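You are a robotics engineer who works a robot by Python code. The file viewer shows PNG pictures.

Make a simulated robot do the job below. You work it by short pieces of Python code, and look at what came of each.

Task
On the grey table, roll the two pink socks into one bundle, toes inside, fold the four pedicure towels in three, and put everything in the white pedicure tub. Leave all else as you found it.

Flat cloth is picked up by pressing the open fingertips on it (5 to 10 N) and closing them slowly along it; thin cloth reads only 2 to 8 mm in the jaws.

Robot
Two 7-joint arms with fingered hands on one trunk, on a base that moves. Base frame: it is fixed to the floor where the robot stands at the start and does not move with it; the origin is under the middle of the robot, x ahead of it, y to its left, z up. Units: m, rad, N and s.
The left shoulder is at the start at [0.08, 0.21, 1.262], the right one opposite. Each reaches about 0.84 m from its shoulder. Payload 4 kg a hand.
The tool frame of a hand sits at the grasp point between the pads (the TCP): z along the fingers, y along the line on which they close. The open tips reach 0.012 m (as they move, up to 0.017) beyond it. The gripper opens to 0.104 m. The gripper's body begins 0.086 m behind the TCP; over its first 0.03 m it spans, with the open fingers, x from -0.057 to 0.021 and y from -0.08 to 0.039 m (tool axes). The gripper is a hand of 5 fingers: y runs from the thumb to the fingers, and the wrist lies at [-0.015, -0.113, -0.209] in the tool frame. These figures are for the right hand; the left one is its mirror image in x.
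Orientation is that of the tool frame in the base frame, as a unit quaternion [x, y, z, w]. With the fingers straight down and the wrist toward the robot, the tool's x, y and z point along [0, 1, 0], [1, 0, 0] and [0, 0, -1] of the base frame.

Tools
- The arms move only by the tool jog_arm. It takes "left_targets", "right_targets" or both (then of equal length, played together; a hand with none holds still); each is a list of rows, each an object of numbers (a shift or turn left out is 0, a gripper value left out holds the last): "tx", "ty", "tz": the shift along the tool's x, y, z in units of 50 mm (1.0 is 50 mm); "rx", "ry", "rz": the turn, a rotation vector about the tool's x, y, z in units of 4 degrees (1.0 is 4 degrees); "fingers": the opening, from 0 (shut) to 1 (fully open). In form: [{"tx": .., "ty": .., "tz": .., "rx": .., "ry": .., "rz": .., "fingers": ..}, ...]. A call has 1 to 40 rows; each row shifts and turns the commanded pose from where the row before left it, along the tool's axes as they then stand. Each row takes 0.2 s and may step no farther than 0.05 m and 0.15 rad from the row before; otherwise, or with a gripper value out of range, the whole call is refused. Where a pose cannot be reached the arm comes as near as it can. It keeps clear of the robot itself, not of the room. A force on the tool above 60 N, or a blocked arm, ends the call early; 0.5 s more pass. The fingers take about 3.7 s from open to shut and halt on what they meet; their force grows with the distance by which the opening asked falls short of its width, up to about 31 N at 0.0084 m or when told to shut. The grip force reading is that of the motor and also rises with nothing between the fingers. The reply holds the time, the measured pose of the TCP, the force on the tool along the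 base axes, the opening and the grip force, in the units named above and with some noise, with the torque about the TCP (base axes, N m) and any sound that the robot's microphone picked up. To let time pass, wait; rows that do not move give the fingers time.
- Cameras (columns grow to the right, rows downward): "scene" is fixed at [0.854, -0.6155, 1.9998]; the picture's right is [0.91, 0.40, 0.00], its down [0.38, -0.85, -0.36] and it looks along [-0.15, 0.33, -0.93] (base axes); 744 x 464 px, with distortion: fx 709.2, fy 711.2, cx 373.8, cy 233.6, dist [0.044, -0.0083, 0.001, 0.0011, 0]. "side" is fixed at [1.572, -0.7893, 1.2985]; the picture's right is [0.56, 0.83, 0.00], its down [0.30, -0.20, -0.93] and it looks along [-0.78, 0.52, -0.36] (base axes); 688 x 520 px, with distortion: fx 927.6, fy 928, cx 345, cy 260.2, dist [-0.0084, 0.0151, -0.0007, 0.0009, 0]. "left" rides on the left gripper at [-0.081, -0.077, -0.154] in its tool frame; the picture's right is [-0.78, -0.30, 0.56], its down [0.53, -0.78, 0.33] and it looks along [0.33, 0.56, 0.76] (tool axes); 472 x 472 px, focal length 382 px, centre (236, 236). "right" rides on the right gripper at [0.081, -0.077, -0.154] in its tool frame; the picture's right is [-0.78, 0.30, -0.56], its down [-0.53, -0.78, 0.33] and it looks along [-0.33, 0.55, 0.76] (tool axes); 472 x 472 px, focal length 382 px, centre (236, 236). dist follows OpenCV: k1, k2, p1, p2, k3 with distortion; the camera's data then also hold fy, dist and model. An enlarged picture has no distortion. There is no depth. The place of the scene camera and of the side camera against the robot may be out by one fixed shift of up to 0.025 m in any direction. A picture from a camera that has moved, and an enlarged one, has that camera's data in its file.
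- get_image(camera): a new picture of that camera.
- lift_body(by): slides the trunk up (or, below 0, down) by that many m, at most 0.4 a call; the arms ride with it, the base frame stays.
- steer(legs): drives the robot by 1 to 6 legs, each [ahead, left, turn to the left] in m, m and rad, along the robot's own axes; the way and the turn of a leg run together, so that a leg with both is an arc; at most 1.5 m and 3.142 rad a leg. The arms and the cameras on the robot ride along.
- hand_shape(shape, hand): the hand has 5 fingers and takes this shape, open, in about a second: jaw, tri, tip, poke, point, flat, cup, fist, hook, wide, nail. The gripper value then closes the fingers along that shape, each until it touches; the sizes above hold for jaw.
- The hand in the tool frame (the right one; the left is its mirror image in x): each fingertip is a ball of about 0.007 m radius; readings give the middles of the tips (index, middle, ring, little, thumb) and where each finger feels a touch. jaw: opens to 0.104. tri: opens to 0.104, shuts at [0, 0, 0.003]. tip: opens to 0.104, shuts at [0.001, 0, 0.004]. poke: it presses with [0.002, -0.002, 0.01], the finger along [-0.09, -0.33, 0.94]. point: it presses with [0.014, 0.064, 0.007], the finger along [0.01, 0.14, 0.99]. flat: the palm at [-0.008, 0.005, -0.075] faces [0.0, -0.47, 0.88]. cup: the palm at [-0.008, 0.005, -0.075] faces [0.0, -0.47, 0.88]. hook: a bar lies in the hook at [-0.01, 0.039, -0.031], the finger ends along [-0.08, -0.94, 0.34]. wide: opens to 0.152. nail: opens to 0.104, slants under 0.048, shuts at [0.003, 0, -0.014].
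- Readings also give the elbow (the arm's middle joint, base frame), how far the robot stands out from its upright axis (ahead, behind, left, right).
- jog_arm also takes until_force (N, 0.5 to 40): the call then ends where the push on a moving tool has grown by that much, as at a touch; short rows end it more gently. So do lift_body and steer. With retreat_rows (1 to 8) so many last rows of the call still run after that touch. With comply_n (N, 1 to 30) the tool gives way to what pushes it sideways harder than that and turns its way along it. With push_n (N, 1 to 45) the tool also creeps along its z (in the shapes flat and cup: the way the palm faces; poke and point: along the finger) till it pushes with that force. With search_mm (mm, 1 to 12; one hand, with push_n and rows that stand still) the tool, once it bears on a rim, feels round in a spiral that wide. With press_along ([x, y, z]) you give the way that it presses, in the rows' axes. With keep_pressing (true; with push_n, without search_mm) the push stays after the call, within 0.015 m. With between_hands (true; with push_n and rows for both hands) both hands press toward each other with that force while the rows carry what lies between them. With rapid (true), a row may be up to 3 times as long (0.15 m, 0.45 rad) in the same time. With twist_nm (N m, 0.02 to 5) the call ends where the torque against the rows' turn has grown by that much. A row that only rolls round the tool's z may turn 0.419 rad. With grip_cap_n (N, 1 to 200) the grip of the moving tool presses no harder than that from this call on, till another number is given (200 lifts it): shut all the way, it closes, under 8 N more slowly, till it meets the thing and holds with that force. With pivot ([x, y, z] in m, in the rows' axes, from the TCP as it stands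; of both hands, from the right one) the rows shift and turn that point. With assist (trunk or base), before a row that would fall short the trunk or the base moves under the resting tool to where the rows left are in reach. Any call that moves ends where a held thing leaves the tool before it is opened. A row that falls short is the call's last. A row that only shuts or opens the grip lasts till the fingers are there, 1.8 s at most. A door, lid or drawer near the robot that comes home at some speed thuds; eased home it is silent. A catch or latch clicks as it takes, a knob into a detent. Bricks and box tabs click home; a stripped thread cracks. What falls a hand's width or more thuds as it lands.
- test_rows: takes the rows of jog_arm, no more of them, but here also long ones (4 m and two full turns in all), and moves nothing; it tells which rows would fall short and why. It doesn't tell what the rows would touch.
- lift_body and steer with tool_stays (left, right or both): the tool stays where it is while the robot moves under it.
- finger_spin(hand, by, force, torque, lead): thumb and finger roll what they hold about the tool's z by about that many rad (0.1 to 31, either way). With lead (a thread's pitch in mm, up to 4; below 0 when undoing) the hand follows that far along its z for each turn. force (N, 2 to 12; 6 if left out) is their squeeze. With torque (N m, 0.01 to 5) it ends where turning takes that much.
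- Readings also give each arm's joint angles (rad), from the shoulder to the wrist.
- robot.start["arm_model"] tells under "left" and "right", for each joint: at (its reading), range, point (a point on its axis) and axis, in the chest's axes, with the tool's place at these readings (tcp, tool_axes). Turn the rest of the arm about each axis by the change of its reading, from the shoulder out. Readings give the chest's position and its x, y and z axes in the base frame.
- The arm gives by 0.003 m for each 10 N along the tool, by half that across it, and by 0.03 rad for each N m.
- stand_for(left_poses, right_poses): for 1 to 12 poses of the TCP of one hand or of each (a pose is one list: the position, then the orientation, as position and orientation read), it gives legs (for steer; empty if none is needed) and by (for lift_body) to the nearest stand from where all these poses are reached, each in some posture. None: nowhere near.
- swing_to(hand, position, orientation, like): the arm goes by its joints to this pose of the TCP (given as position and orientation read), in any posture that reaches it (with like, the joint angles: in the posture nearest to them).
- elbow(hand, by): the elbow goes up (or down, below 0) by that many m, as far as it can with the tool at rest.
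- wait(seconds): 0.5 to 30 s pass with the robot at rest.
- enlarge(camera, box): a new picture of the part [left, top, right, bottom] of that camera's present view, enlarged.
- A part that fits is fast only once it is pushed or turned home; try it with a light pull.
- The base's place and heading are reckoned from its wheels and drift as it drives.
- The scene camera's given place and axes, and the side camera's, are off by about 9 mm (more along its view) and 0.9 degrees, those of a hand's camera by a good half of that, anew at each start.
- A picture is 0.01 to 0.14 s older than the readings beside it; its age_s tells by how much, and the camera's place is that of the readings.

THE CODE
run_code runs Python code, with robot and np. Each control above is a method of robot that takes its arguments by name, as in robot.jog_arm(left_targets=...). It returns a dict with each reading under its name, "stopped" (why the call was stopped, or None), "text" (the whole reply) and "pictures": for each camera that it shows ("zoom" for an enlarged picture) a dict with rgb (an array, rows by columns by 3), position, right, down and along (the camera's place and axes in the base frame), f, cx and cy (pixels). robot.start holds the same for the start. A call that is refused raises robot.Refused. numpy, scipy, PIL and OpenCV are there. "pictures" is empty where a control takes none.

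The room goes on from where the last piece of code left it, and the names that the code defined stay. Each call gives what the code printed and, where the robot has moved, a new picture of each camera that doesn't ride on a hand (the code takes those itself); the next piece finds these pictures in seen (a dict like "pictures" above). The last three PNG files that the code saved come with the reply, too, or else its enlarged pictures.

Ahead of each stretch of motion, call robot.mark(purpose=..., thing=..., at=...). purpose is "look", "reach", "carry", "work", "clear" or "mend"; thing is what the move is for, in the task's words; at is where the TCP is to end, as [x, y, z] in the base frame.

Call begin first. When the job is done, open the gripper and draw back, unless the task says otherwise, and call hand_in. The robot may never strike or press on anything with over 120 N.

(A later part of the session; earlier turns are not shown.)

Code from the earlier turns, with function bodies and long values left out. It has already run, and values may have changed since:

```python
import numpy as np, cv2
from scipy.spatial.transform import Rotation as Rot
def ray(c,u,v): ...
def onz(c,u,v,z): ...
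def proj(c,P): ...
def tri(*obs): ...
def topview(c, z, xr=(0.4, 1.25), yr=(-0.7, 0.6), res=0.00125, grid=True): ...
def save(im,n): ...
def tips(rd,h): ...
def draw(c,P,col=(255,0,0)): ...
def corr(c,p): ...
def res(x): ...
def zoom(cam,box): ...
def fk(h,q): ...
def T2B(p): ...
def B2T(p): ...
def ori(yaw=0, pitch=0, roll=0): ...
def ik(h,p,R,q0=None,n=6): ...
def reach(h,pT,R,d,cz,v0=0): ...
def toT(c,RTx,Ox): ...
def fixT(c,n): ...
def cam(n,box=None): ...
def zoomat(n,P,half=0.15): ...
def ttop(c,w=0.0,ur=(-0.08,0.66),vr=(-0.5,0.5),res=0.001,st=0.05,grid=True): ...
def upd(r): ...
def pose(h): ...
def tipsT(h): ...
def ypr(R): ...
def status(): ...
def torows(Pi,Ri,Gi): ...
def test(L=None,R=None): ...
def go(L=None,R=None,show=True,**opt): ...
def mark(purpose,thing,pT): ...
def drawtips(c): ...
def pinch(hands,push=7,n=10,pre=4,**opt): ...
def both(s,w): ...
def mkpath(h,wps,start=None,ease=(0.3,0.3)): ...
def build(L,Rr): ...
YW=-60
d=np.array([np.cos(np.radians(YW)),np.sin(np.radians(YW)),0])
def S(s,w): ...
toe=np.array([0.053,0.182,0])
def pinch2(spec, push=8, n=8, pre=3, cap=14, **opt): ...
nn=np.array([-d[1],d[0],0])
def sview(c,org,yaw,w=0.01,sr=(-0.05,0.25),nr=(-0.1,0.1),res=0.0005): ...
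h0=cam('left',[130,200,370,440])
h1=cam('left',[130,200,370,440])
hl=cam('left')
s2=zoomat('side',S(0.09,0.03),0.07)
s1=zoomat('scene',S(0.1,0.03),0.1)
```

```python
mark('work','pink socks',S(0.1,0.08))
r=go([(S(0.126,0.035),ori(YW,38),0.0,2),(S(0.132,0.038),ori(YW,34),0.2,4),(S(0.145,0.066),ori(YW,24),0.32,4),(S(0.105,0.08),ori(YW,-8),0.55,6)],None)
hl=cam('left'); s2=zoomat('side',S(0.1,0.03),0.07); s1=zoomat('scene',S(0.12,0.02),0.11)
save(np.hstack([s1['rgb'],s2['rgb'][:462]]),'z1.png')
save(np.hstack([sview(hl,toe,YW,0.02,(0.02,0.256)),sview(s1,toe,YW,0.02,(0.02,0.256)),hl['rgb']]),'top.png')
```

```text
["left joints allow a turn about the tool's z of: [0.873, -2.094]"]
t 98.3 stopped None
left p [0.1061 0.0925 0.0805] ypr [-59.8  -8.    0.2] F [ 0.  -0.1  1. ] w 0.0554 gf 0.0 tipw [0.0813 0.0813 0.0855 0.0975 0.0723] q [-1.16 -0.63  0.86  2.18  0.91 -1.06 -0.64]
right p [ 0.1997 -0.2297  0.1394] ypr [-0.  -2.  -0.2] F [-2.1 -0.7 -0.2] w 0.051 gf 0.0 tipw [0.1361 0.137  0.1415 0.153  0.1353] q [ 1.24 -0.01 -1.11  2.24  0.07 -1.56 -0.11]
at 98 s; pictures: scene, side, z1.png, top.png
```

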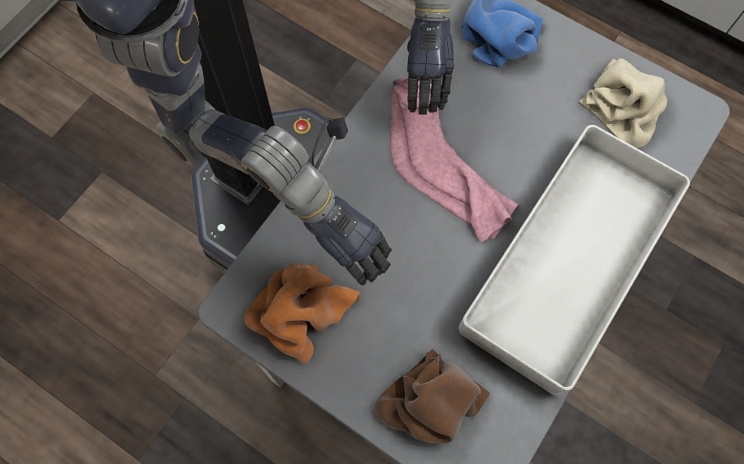

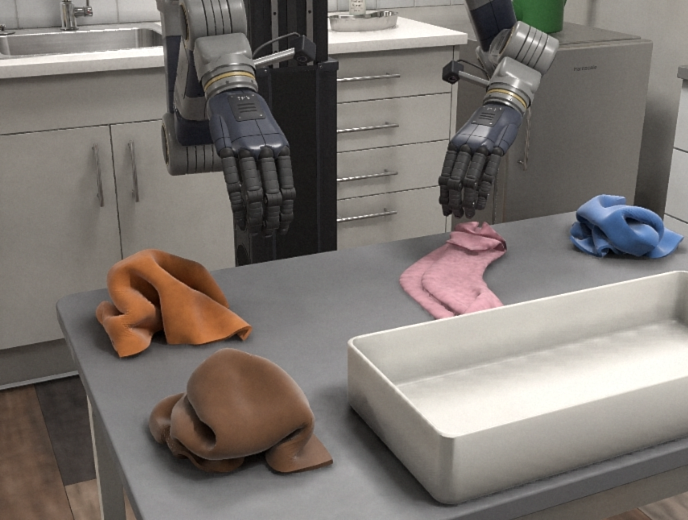

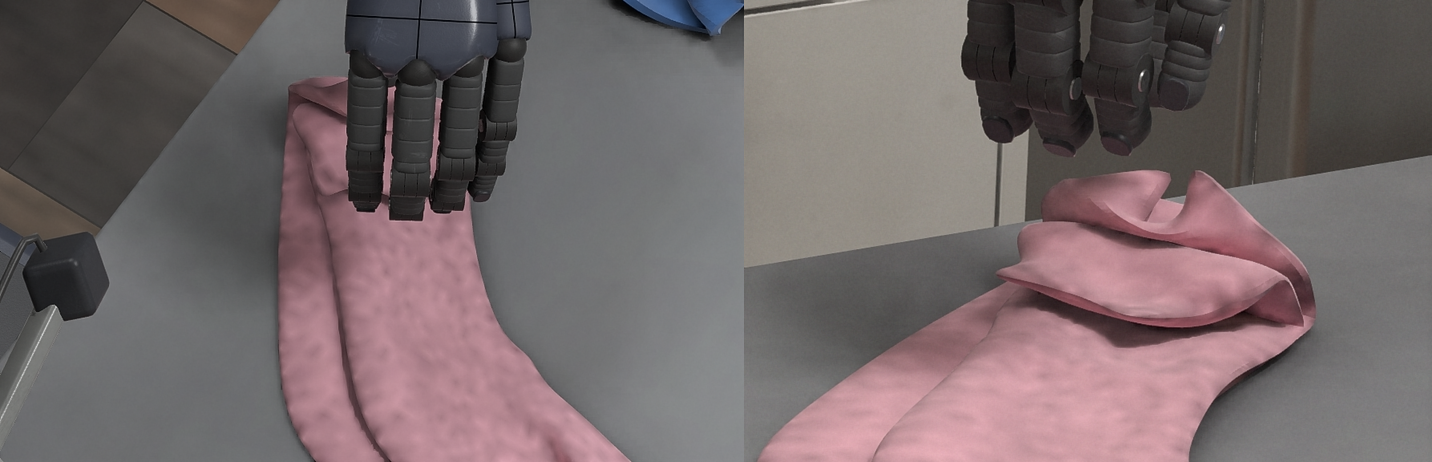

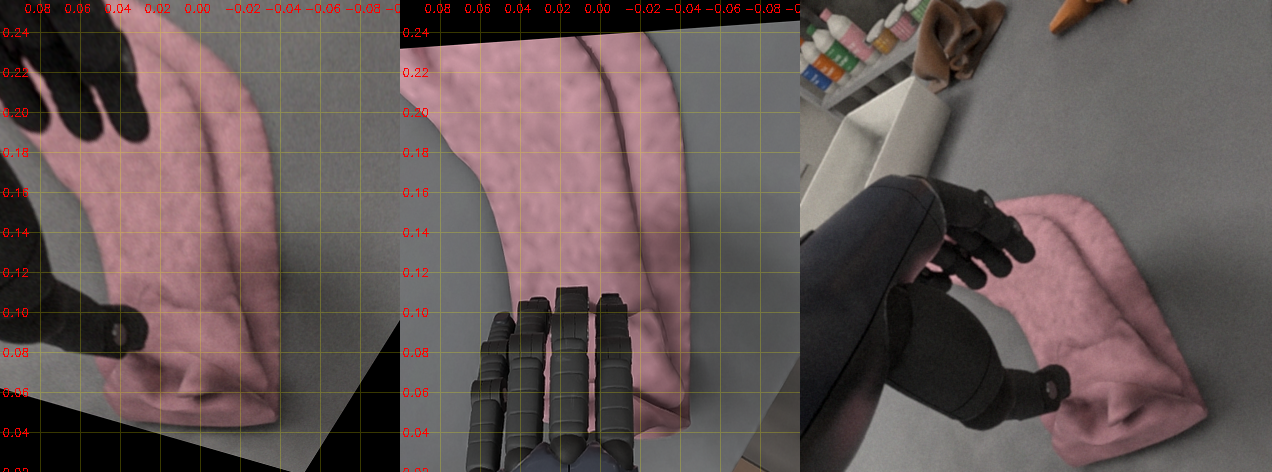

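```python
mark('work','pink socks',S(0.068,0.02))
r=go([(S(0.06,0.062),ori(YW,-22),0.6,4),(S(0.057,0.029),ori(YW,-22),0.6,5),(S(0.069,0.0195),ori(YW,-22),0.08,10),(None,None,0.0,2),(None,None,0.0,1)],None,grip_cap_n=14)
h1=cam('left',[130,200,370,440]); s2=zoomat('side',S(0.08,0.02),0.06)
save(np.hstack([h1['rgb'],s2['rgb'][:472]]),'hands.png')
```

```text
['left_mean force: [0.7, 0.16, 1.65]', 'right_mean force: [-2.54, -0.88, -0.06]', "left joints allow a turn about the tool's z of: [1.92, -1.222]"]
t 104.3 stopped None
left p [0.0873 0.1222 0.0192] ypr [-60.1 -21.7  -0.1] F [1.  0.8 1.7] w 0.0099 gf 13.9 tipw [0.0198 0.0218 0.0215 0.0339 0.0156] q [-0.91 -0.8   0.65  1.91  1.58 -0.74 -1.44]
right p [ 0.1996 -0.2296  0.1396] ypr [-0.  -2.1 -0.2] F [-2.3 -1.1 -0.2] w 0.051 gf 0.0 tipw [0.1364 0.1373 0.1418 0.1533 0.1354] q [ 1.24 -0.01 -1.11  2.24  0.07 -1.56 -0.11]
at 104 s; pictures: scene, side, hands.png
```

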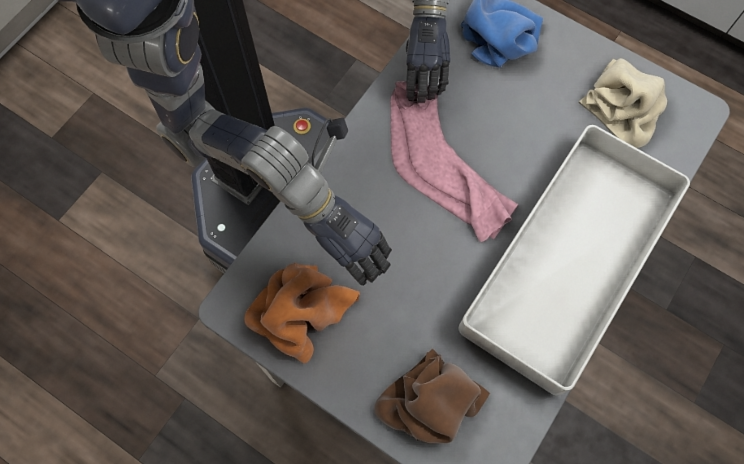

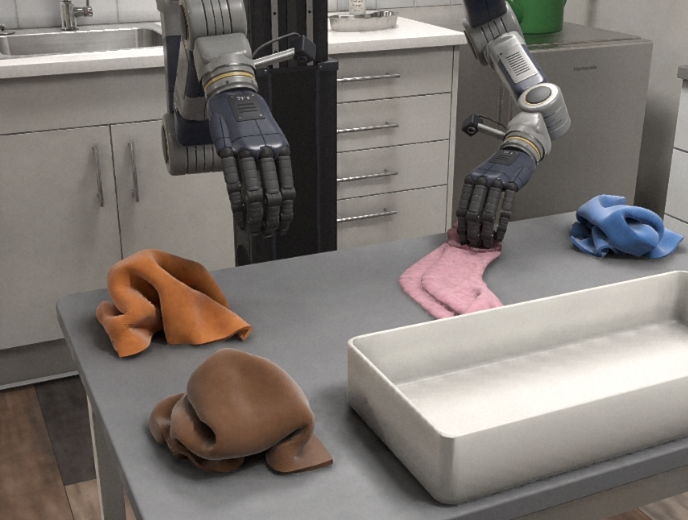

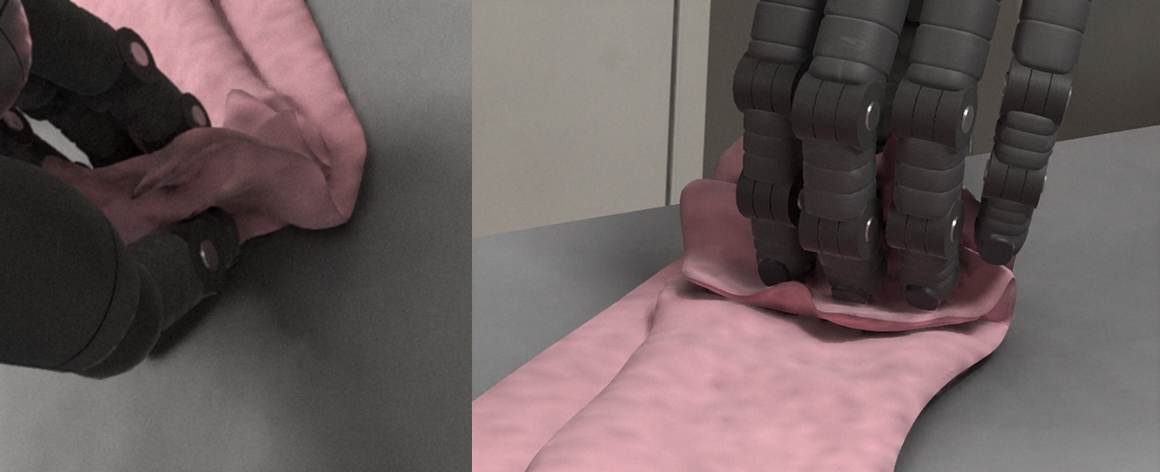

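```python
def SN(s,n,w): return toe+d*s+nn*n+[0,0,w]
mark('work','pink socks',SN(0.14,0.006,0.036))
r=go([(SN(0.075,0,0.04),ori(YW,-4),None,4),(SN(0.10,0.002,0.056),ori(YW+2,22),None,4),(SN(0.128,0.005,0.048),ori(YW+5,42),None,3),(SN(0.142,0.006,0.036),ori(YW+6,46),None,3)],None)
h0=cam('left'); s0=zoomat('side',S(0.12,0.03),0.07)
r=go([(SN(0.147,0.007,0.036),ori(YW+6,38),0.12,3),(SN(0.156,0.008,0.04),ori(YW+6,28),0.38,5),(SN(0.165,0.009,0.068),ori(YW+8,16),0.55,4),(SN(0.14,0.006,0.085),ori(YW+8,-10),0.7,5)],None)
hl=cam('left'); s2=zoomat('side',S(0.12,0.03),0.07); s1=zoomat('scene',S(0.14,0.02),0.11)
save(np.hstack([s0['rgb'],s2['rgb']]),'z1.png')
save(np.hstack([h0['rgb'],sview(hl,toe,YW,0.02,(0.02,0.256)),hl['rgb']]),'top.png')
```

```text
["left joints allow a turn about the tool's z of: [1.745, -2.443]"]
t 108.1 stopped None
left p [0.1282 0.0616 0.0363] ypr [-54.1  45.7  -0. ] F [ 1.  -3.1  2. ] w 0.0092 gf 13.7 tipw [0.0277 0.0271 0.0308 0.0383 0.0401] q [-1.29  0.49  1.03  1.56 -0.54 -1.92 -0.76]
right p [ 0.1997 -0.2306  0.1394] ypr [-0.  -2.  -0.1] F [-1.4 -1.3 -0.6] w 0.051 gf 0.1 tipw [0.1361 0.1371 0.1415 0.153  0.1352] q [ 1.24 -0.02 -1.11  2.24  0.07 -1.56 -0.12]
["left joints allow a turn about the tool's z of: [0.873, -1.92]"]
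t 112.0 stopped None
left p [0.1285 0.0646 0.0853] ypr [-52.  -10.   -0.1] F [ 0.1 -0.1  2.1] w 0.07 gf 0.0 tipw [0.0892 0.0885 0.0919 0.1076 0.0746] q [-1.33 -0.61  0.86  2.18  0.69 -0.94 -0.32]
right p [ 0.1998 -0.2297  0.1394] ypr [-0.  -2.  -0.2] F [-1.4 -0.5 -0.2] w 0.051 gf 0.1 tipw [0.1361 0.137  0.1415 0.153  0.1353] q [ 1.24 -0.02 -1.11  2.24  0.07 -1.56 -0.12]
at 112 s; pictures: scene, side, z1.png, top.png
```

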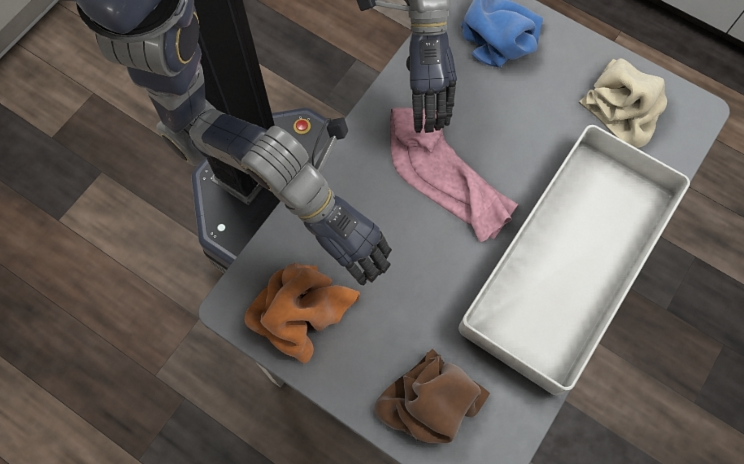

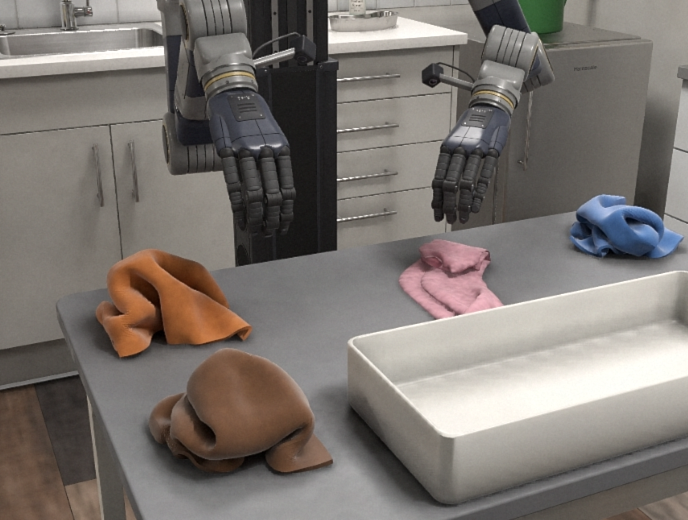

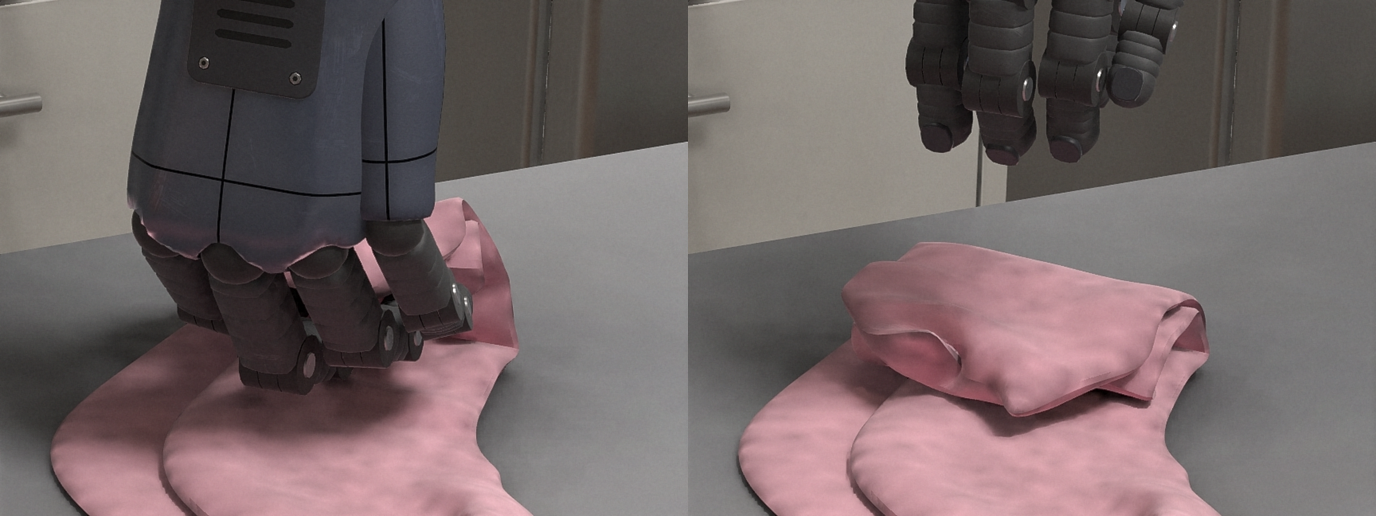

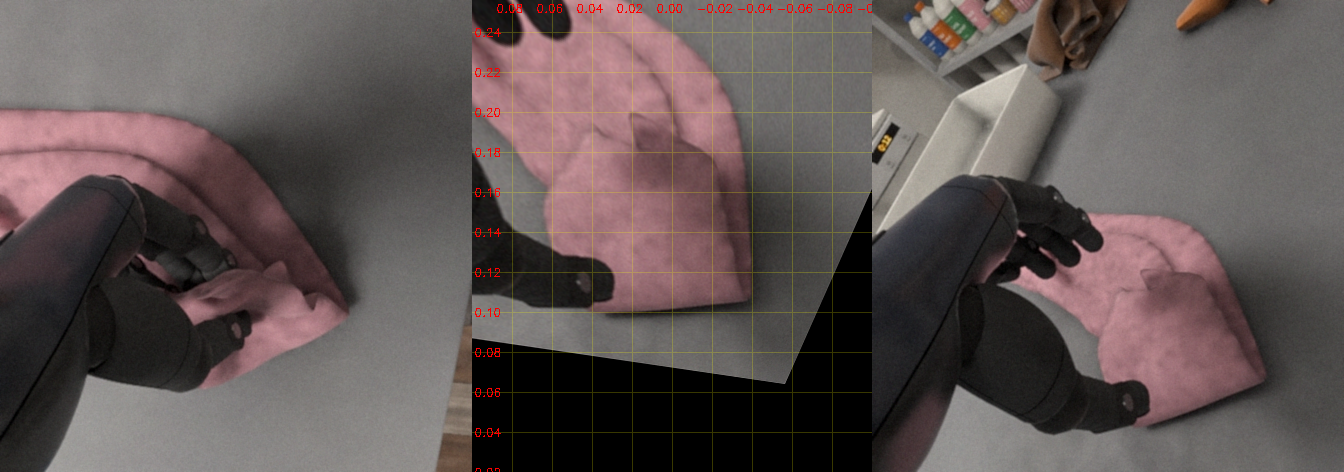

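```python
mark('work','pink socks',SN(0.168,0.01,0.018))
r=go([(SN(0.138,0.010,0.05),ori(YW,-5),0.87,4),(SN(0.138,0.010,0.018),ori(YW,-5),0.87,5)],None)
h0=cam('left'); s0=zoomat('side',S(0.15,0.03),0.07)
r=go([(SN(0.156,0.010,0.0178),ori(YW,-7),0.5,7),(SN(0.168,0.010,0.0175),ori(YW,-12),0.2,6)],None)
hl=cam('left'); s2=zoomat('side',S(0.15,0.03),0.07)
save(np.hstack([s0['rgb'],s2['rgb']]),'z1.png')
save(np.hstack([h0['rgb'],hl['rgb']]),'top.png')
```

```text
["left joints allow a turn about the tool's z of: [0.698, -2.269]"]
t 114.7 stopped None
left p [0.1308 0.0665 0.0184] ypr [-59.7  -4.8  -0.3] F [ 1.2 -0.2  1.6] w 0.0887 gf 0.1 tipw [0.0184 0.0191 0.0231 0.0383 0.0113] q [-1.46 -0.59  0.9   1.96  0.79 -0.91 -0.51]
right p [ 0.1997 -0.2298  0.1396] ypr [-0.  -2.1 -0.2] F [-2.  -1.   0.5] w 0.051 gf 0.1 tipw [0.1364 0.1373 0.1418 0.1533 0.1354] q [ 1.24 -0.01 -1.11  2.24  0.07 -1.56 -0.11]
["left joints allow a turn about the tool's z of: [0.698, -2.443]"]
t 117.8 stopped None
left p [0.1453 0.0421 0.0175] ypr [-60.2 -11.9   0.3] F [ 0.6 -0.5  1.1] w 0.0211 gf 10.0 tipw [0.0176 0.0181 0.0205 0.033  0.0159] q [-1.45 -0.56  0.87  1.9   0.87 -0.75 -0.61]
right p [ 0.1997 -0.2298  0.1396] ypr [-0.  -2.1 -0.2] F [-1.8 -0.7  0.5] w 0.051 gf 0.2 tipw [0.1364 0.1373 0.1418 0.1533 0.1354] q [ 1.24 -0.01 -1.11  2.24  0.07 -1.56 -0.11]
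at 118 s; pictures: scene, side, z1.png, top.png
```

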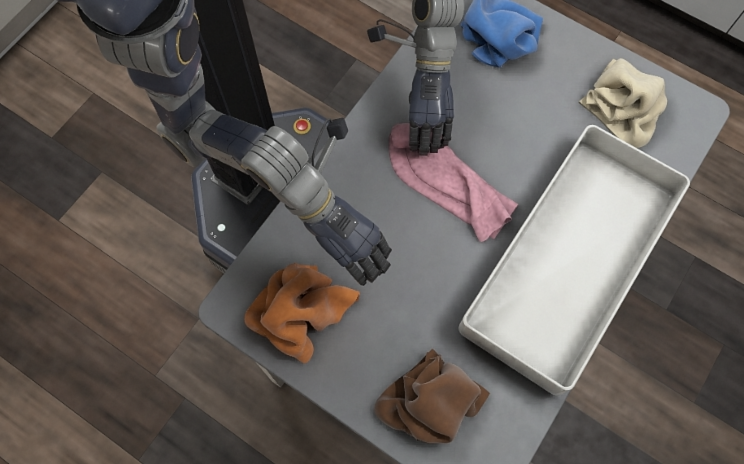

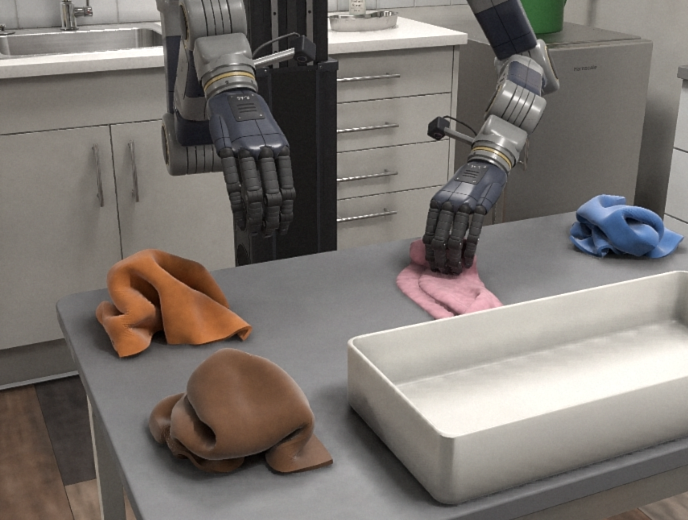

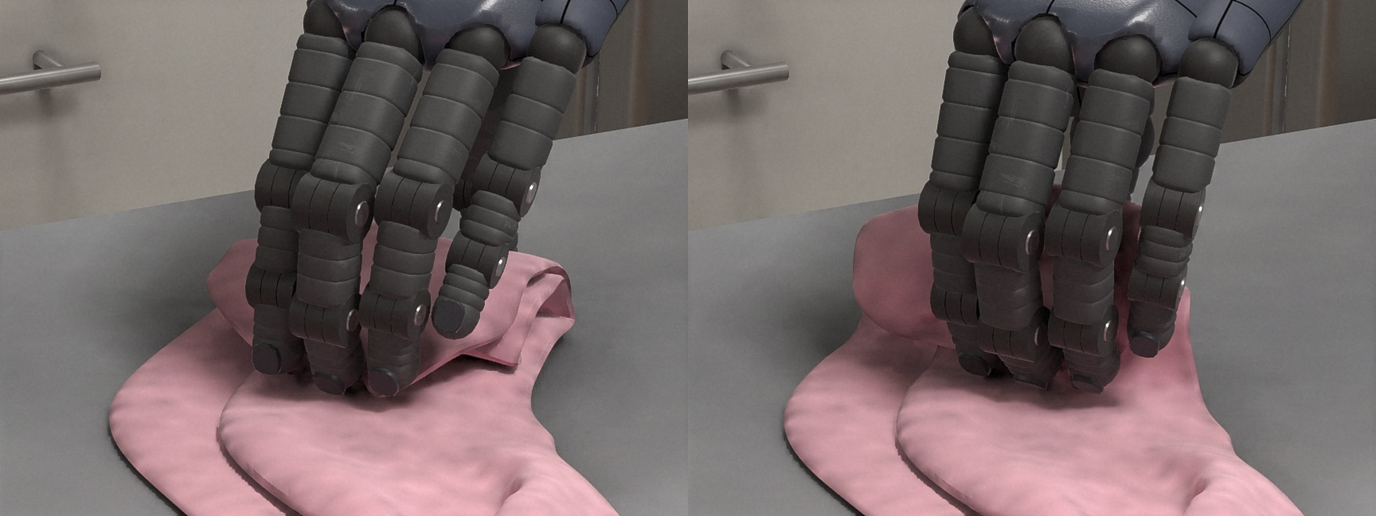

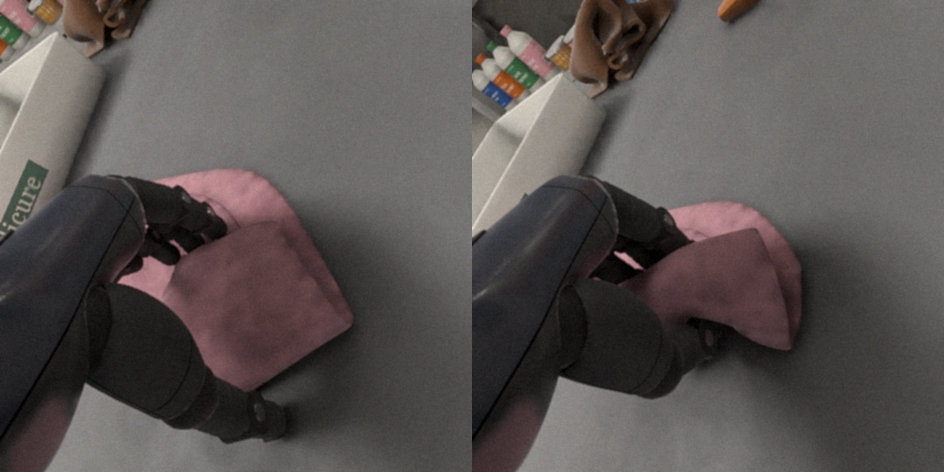

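```python
def tgo(L=None,R=None,**opt):
    kw,_=build(L,R); t=robot.test_rows(**kw)['text']
    if not t.startswith('every row'): print('TEST:',t); return None
    return go(L,R,**opt)
mark('work','pink socks',(0.20,0.012,0.04))
r=tgo([((0.15,0.035,0.04),ori(-56,2),0.12,4),((0.168,0.02,0.058),ori(-42,24),None,4),((0.19,0.013,0.052),ori(-28,40),None,4),((0.203,0.012,0.04),ori(-20,47),None,3)],None)
h0=cam('left'); s0=zoomat('side',(0.2,0.01,0.03),0.07); s1=zoomat('scene',(0.2,0.01,0.03),0.11)
save(np.hstack([s1['rgb'],s0['rgb'][:462]]),'z1.png'); save(h0['rgb'],'top.png')
```

```text
["left joints allow a turn about the tool's z of: [1.571, -1.396]"]
t 122.1 stopped None
left p [0.2027 0.0119 0.0395] ypr [-20.1  46.9  -0.1] F [2.9 0.2 1.7] w 0.0099 gf 0.8 tipw [0.0273 0.0282 0.034  0.0411 0.047 ] q [-0.99  0.81  1.02  1.16 -0.7  -1.81 -0.26]
right p [ 0.1998 -0.2307  0.1394] ypr [-0.  -2.  -0.1] F [-1.2  0.1 -0.2] w 0.051 gf 0.1 tipw [0.1361 0.1371 0.1415 0.153  0.1352] q [ 1.24 -0.02 -1.11  2.25  0.07 -1.56 -0.12]
at 122 s; pictures: scene, side, z1.png, top.png
```

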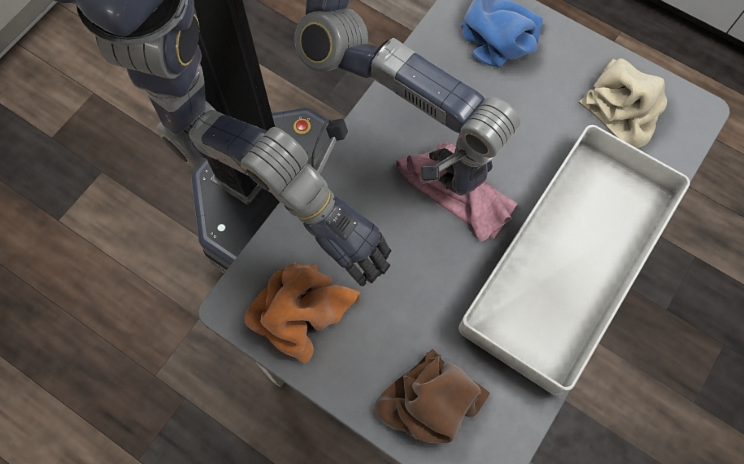

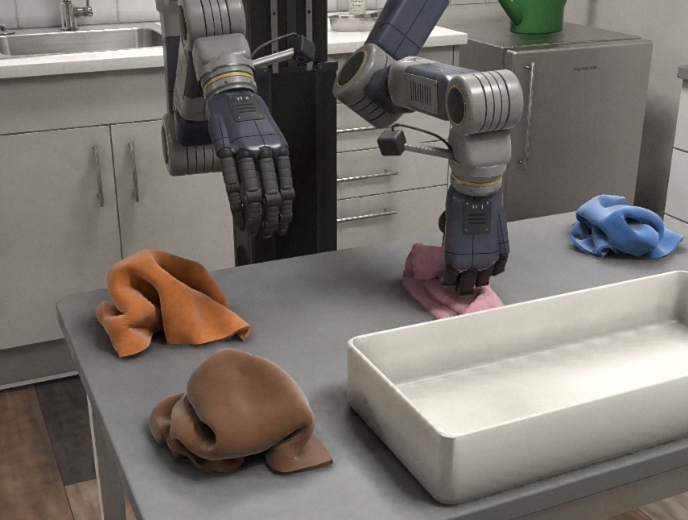

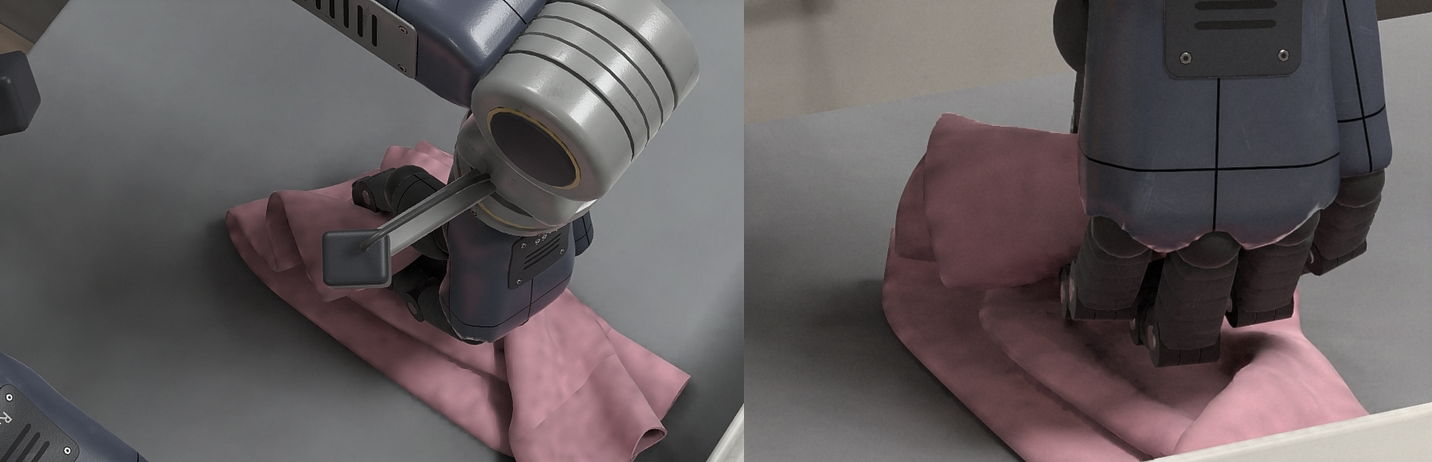

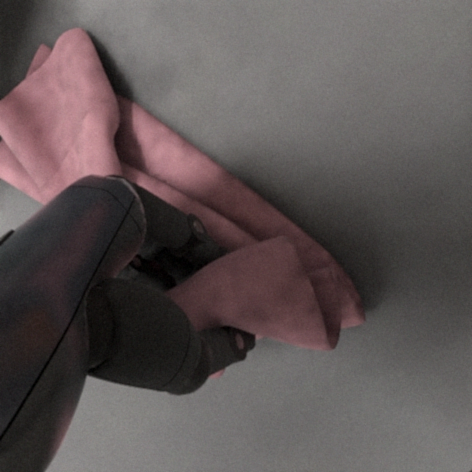

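```python
mark('work','pink socks',(0.225,0.008,0.04))
r=tgo([((0.222,0.006,0.04),ori(-10,46),0.08,4),((0.232,0.004,0.039),ori(-8,36),0.2,3),((0.246,0.002,0.042),ori(-8,24),0.48,6),((0.252,0.002,0.075),ori(-8,12),0.65,4),((0.215,0.012,0.095),ori(-15,-10),0.85,5)],None)
hl=cam('left'); s2=zoomat('side',(0.2,0.01,0.03),0.07); s1=zoomat('scene',(0.22,0.01,0.03),0.12)
save(np.hstack([s1['rgb'],s2['rgb'][:462]]),'z1.png')
save(np.hstack([ttop(hl,0.025,(0.1,0.383),(-0.11,0.13),0.0006,0.02),hl['rgb']]),'top.png')
```

```text
["left joints allow a turn about the tool's z of: [1.745, -3.491]"]
t 126.9 stopped None
left p [0.2153 0.012  0.0957] ypr [-14.9 -10.   -0.2] F [-1.  -0.3  0.3] w 0.0877 gf 0.1 tipw [0.1006 0.1004 0.1046 0.1202 0.0839] q [-1.69 -0.06  1.05  2.01 -0.25 -1.21  0.39]
right p [ 0.1997 -0.2298  0.1394] ypr [-0.  -2.  -0.2] F [-1.6 -0.7  0.1] w 0.051 gf 0.1 tipw [0.1361 0.137  0.1415 0.153  0.1353] q [ 1.24 -0.02 -1.11  2.24  0.07 -1.56 -0.12]
at 127 s; pictures: scene, side, z1.png, top.png
```

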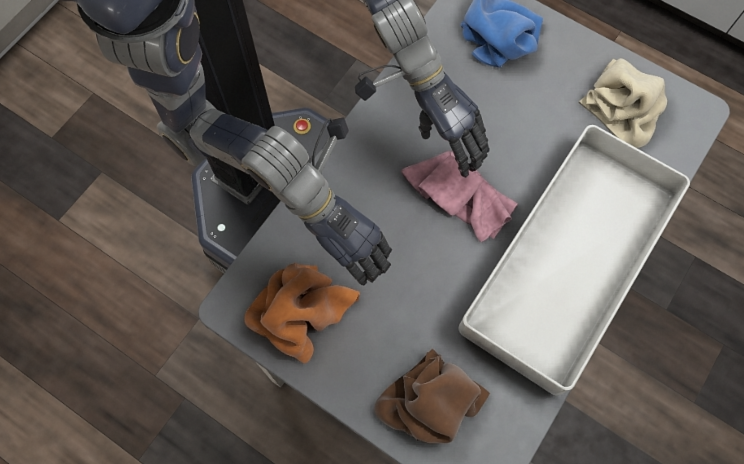

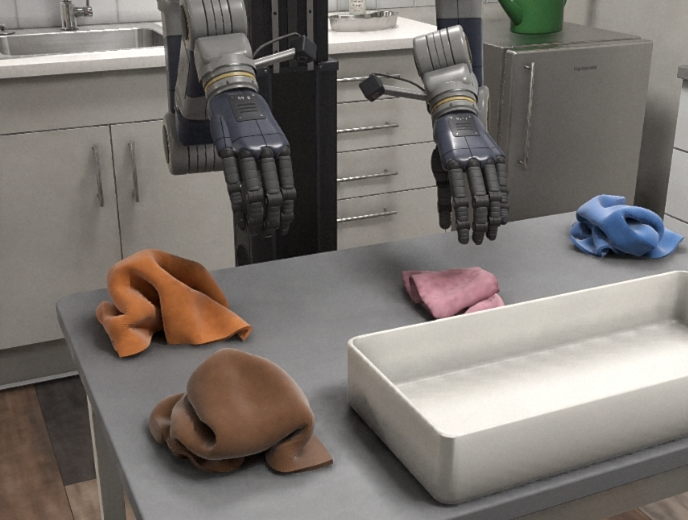

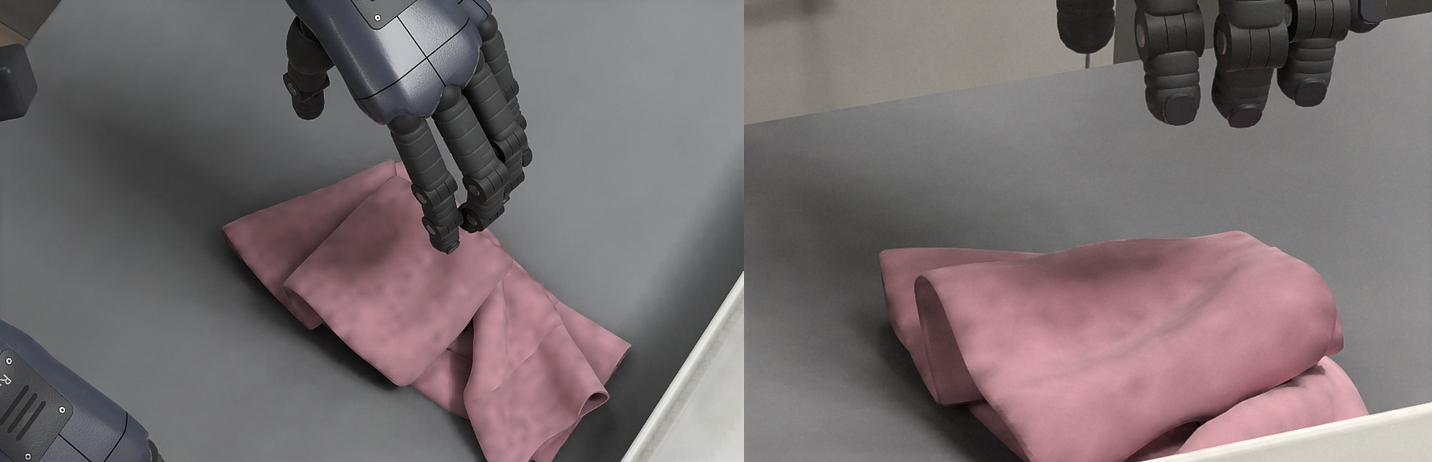

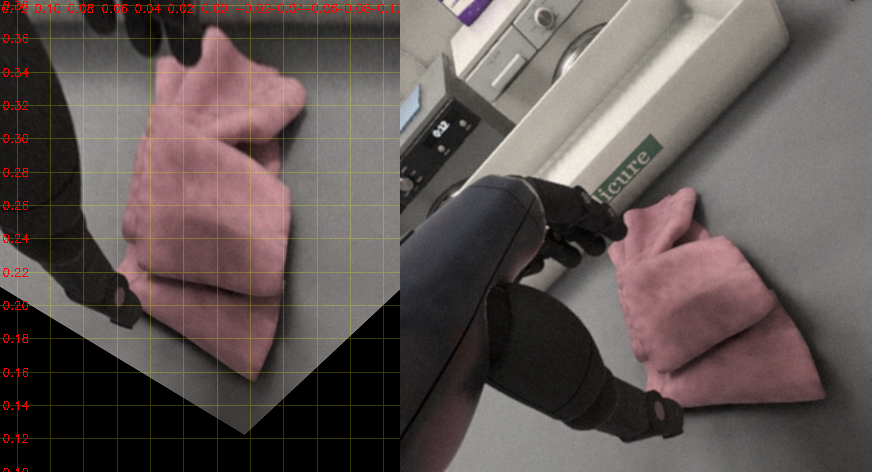

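```python
def clahe(c,f=1.0):
    lab=cv2.cvtColor(c['rgb'],cv2.COLOR_RGB2LAB); lab[...,0]=cv2.createCLAHE(3.0,(4,4)).apply(lab[...,0]); im=cv2.cvtColor(lab,cv2.COLOR_LAB2RGB)
    return cv2.resize(im,None,fx=f,fy=f,interpolation=cv2.INTER_CUBIC) if f!=1 else im
s1=zoomat('scene',(0.23,0.0,0.02),0.07); h1=cam('left',[190,190,440,440]); s2=zoomat('side',(0.21,0.0,0.025),0.055)
save(np.hstack([clahe(s1),clahe(s2)[:462]]),'z1.png'); save(clahe(h1,1.5),'z2.png')
```

```text
at 127 s; pictures: z1.png, z2.png
```

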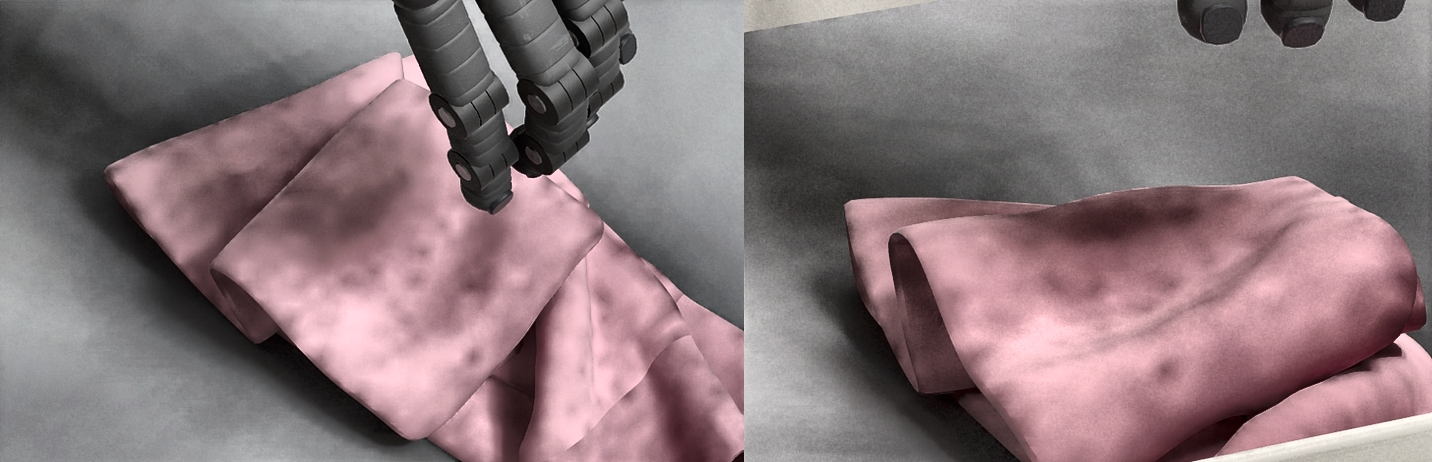

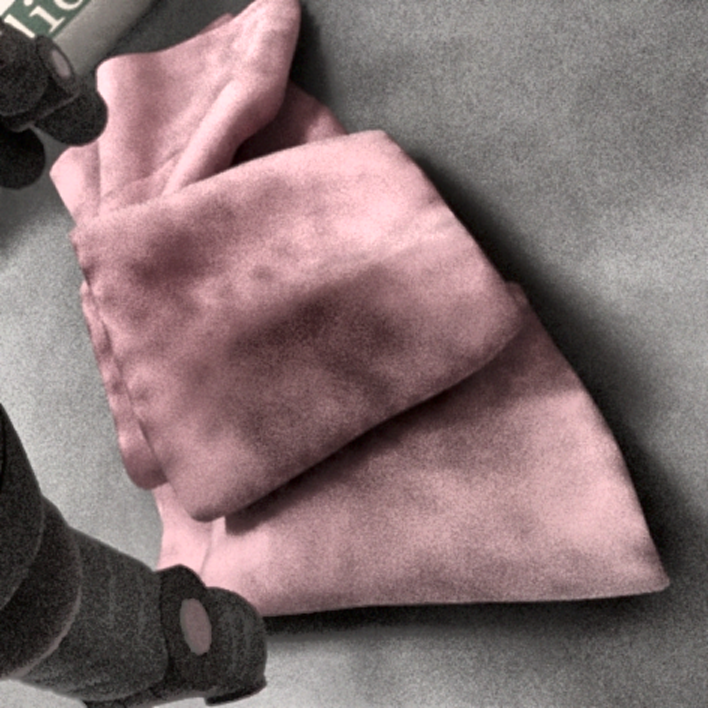

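```python
print('outer ridge',tri((s1,213,268),(s2,151,238),(h1,520/1.5,328/1.5)))
print('inner ridge',tri((s1,403,80),(s2,552,179),(h1,200/1.5,515/1.5)))
print('heel corner',tri((s1,106,172),(s2,102,204),(h1,667/1.5,585/1.5)))
print('front outer',tri((s1,412,438),(h1,382/1.5,131/1.5)))
print('front inner',tri((s1,603,228),(h1,73/1.5,235/1.5)))
print('pleat outer',tri((s1,255,342),(s2,177,390),(h1,520/1.5,285/1.5)))
```

```text
outer ridge (array([ 0.1993, -0.0395,  0.033 ]), [0.0028, 0.0022, 0.0049])
inner ridge (array([0.2156, 0.0422, 0.0376]), [0.003, 0.0038, 0.0015])
heel corner (array([ 0.1532, -0.0264,  0.0212]), [0.0023, 0.0021, 0.0044])
front outer (array([ 0.2747, -0.046 ,  0.0148]), [0.0022, 0.0022])
front inner (array([0.2899, 0.0273, 0.0509]), [0.002, 0.002])
pleat outer (array([ 0.2195, -0.0441,  0.008 ]), [0.0024, 0.0021, 0.004])
at 127 s; pictures: none, as the robot has not moved
```

```python
mark('work','pink socks',(0.2255,0.0,0.032))
r=tgo([((0.212,0.0,0.075),ori(-11,-25),0.5,7),((0.2155,-0.001,0.0446),ori(-11,-25),0.46,4),((0.2255,-0.003,0.0315),ori(-11,-25),0.08,7),(None,None,0.0,2),(None,None,0.0,1)],None,grip_cap_n=14)
h1=cam('left',[130,170,400,440]); s1=zoomat('scene',(0.23,0.0,0.02),0.07); s2=zoomat('side',(0.21,0.0,0.025),0.06)
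save(np.hstack([clahe(s1),clahe(s2)[:462]]),'z1.png'); save(clahe(h1),'z2.png')
```

```text
['left_mean force: [-1.91, -1.43, 1.39]', 'right_mean force: [-1.53, -0.39, 0.08]', "left joints allow a turn about the tool's z of: [0.698, -4.712]"]
t 131.7 stopped None
left p [ 0.2254 -0.0025  0.0309] ypr [-11.3 -24.9   0.2] F [-1.5 -1.8  1.5] w 0.0088 gf 13.9 tipw [0.0321 0.0327 0.0339 0.0459 0.0294] q [-1.52 -0.25  0.6   1.77 -0.77 -0.85  1.1 ]
right p [ 0.1997 -0.2301  0.1395] ypr [-0.  -2.1 -0.2] F [-1.4 -0.6  0.1] w 0.051 gf 0.1 tipw [0.1363 0.1372 0.1417 0.1532 0.1353] q [ 1.24 -0.02 -1.11  2.24  0.07 -1.56 -0.12]
at 132 s; pictures: scene, side, z1.png, z2.png
```

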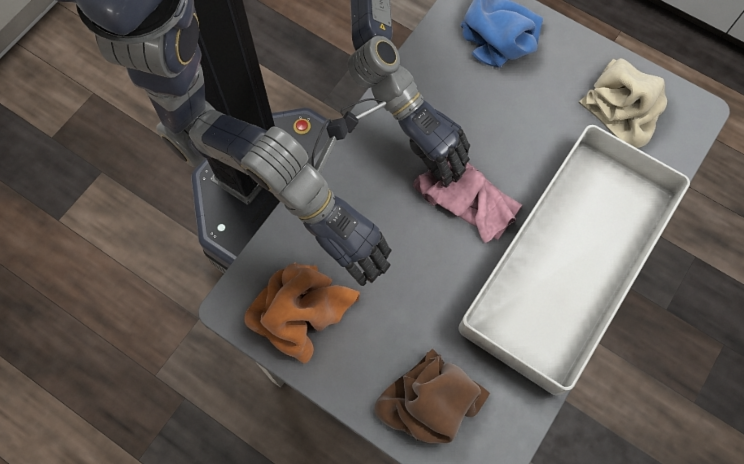

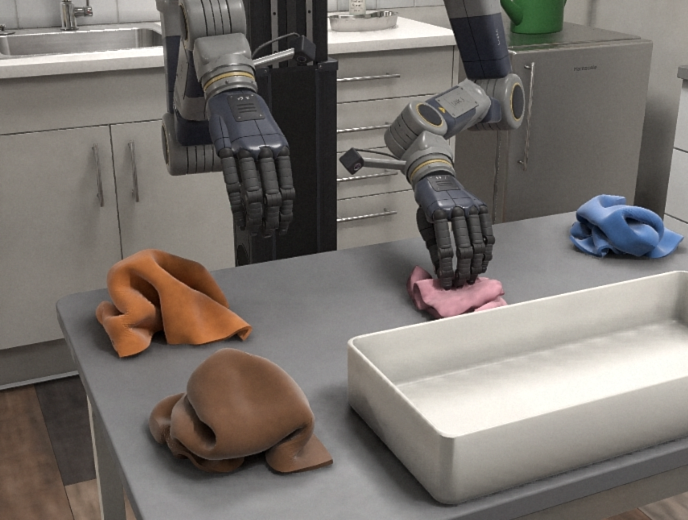

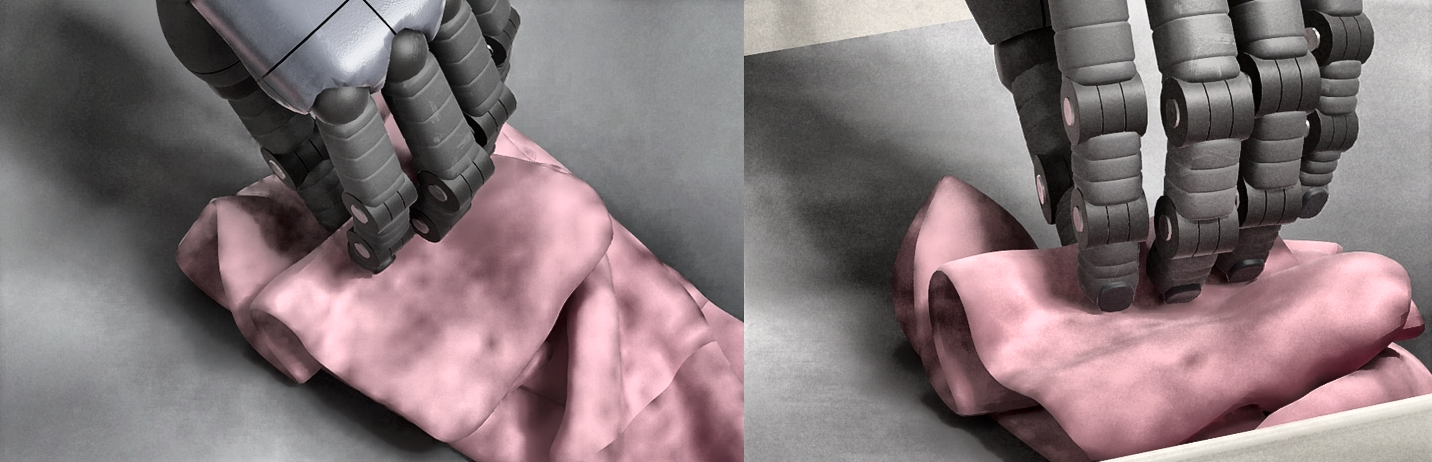

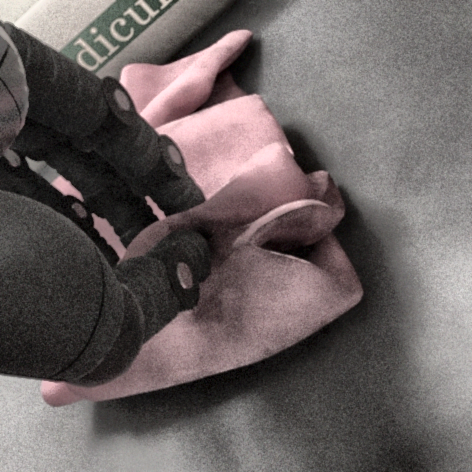

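```python
mark('work','pink socks',(0.235,0.0,0.095))
r=tgo([((0.226,-0.002,0.06),ori(-11,-8),None,4),((0.236,0.0,0.095),ori(-11,18),None,5)],None)
h1=cam('left'); s1=zoomat('scene',(0.23,0.0,0.04),0.1); s2=zoomat('side',(0.23,0.0,0.05),0.07)
save(np.hstack([clahe(s1),clahe(s2)[:462]]),'z1.png'); save(clahe(h1),'z2.png')
```

```text
["left joints allow a turn about the tool's z of: [2.443, -2.094]"]
t 134.0 stopped None
left p [0.2358 0.0007 0.0944] ypr [-10.8  18.1   0.2] F [1.3 0.8 1.9] w 0.0061 gf 13.8 tipw [0.087  0.0885 0.0926 0.1037 0.0945] q [-1.12  0.59  0.85  1.64 -0.47 -1.68 -0.04]
right p [ 0.1999 -0.2307  0.1394] ypr [-0.  -2.1 -0.2] F [-1.4 -0.6  0.3] w 0.051 gf 0.1 tipw [0.1362 0.1371 0.1416 0.1531 0.1352] q [ 1.24 -0.02 -1.11  2.25  0.07 -1.56 -0.12]
at 134 s; pictures: scene, side, z1.png, z2.png
```

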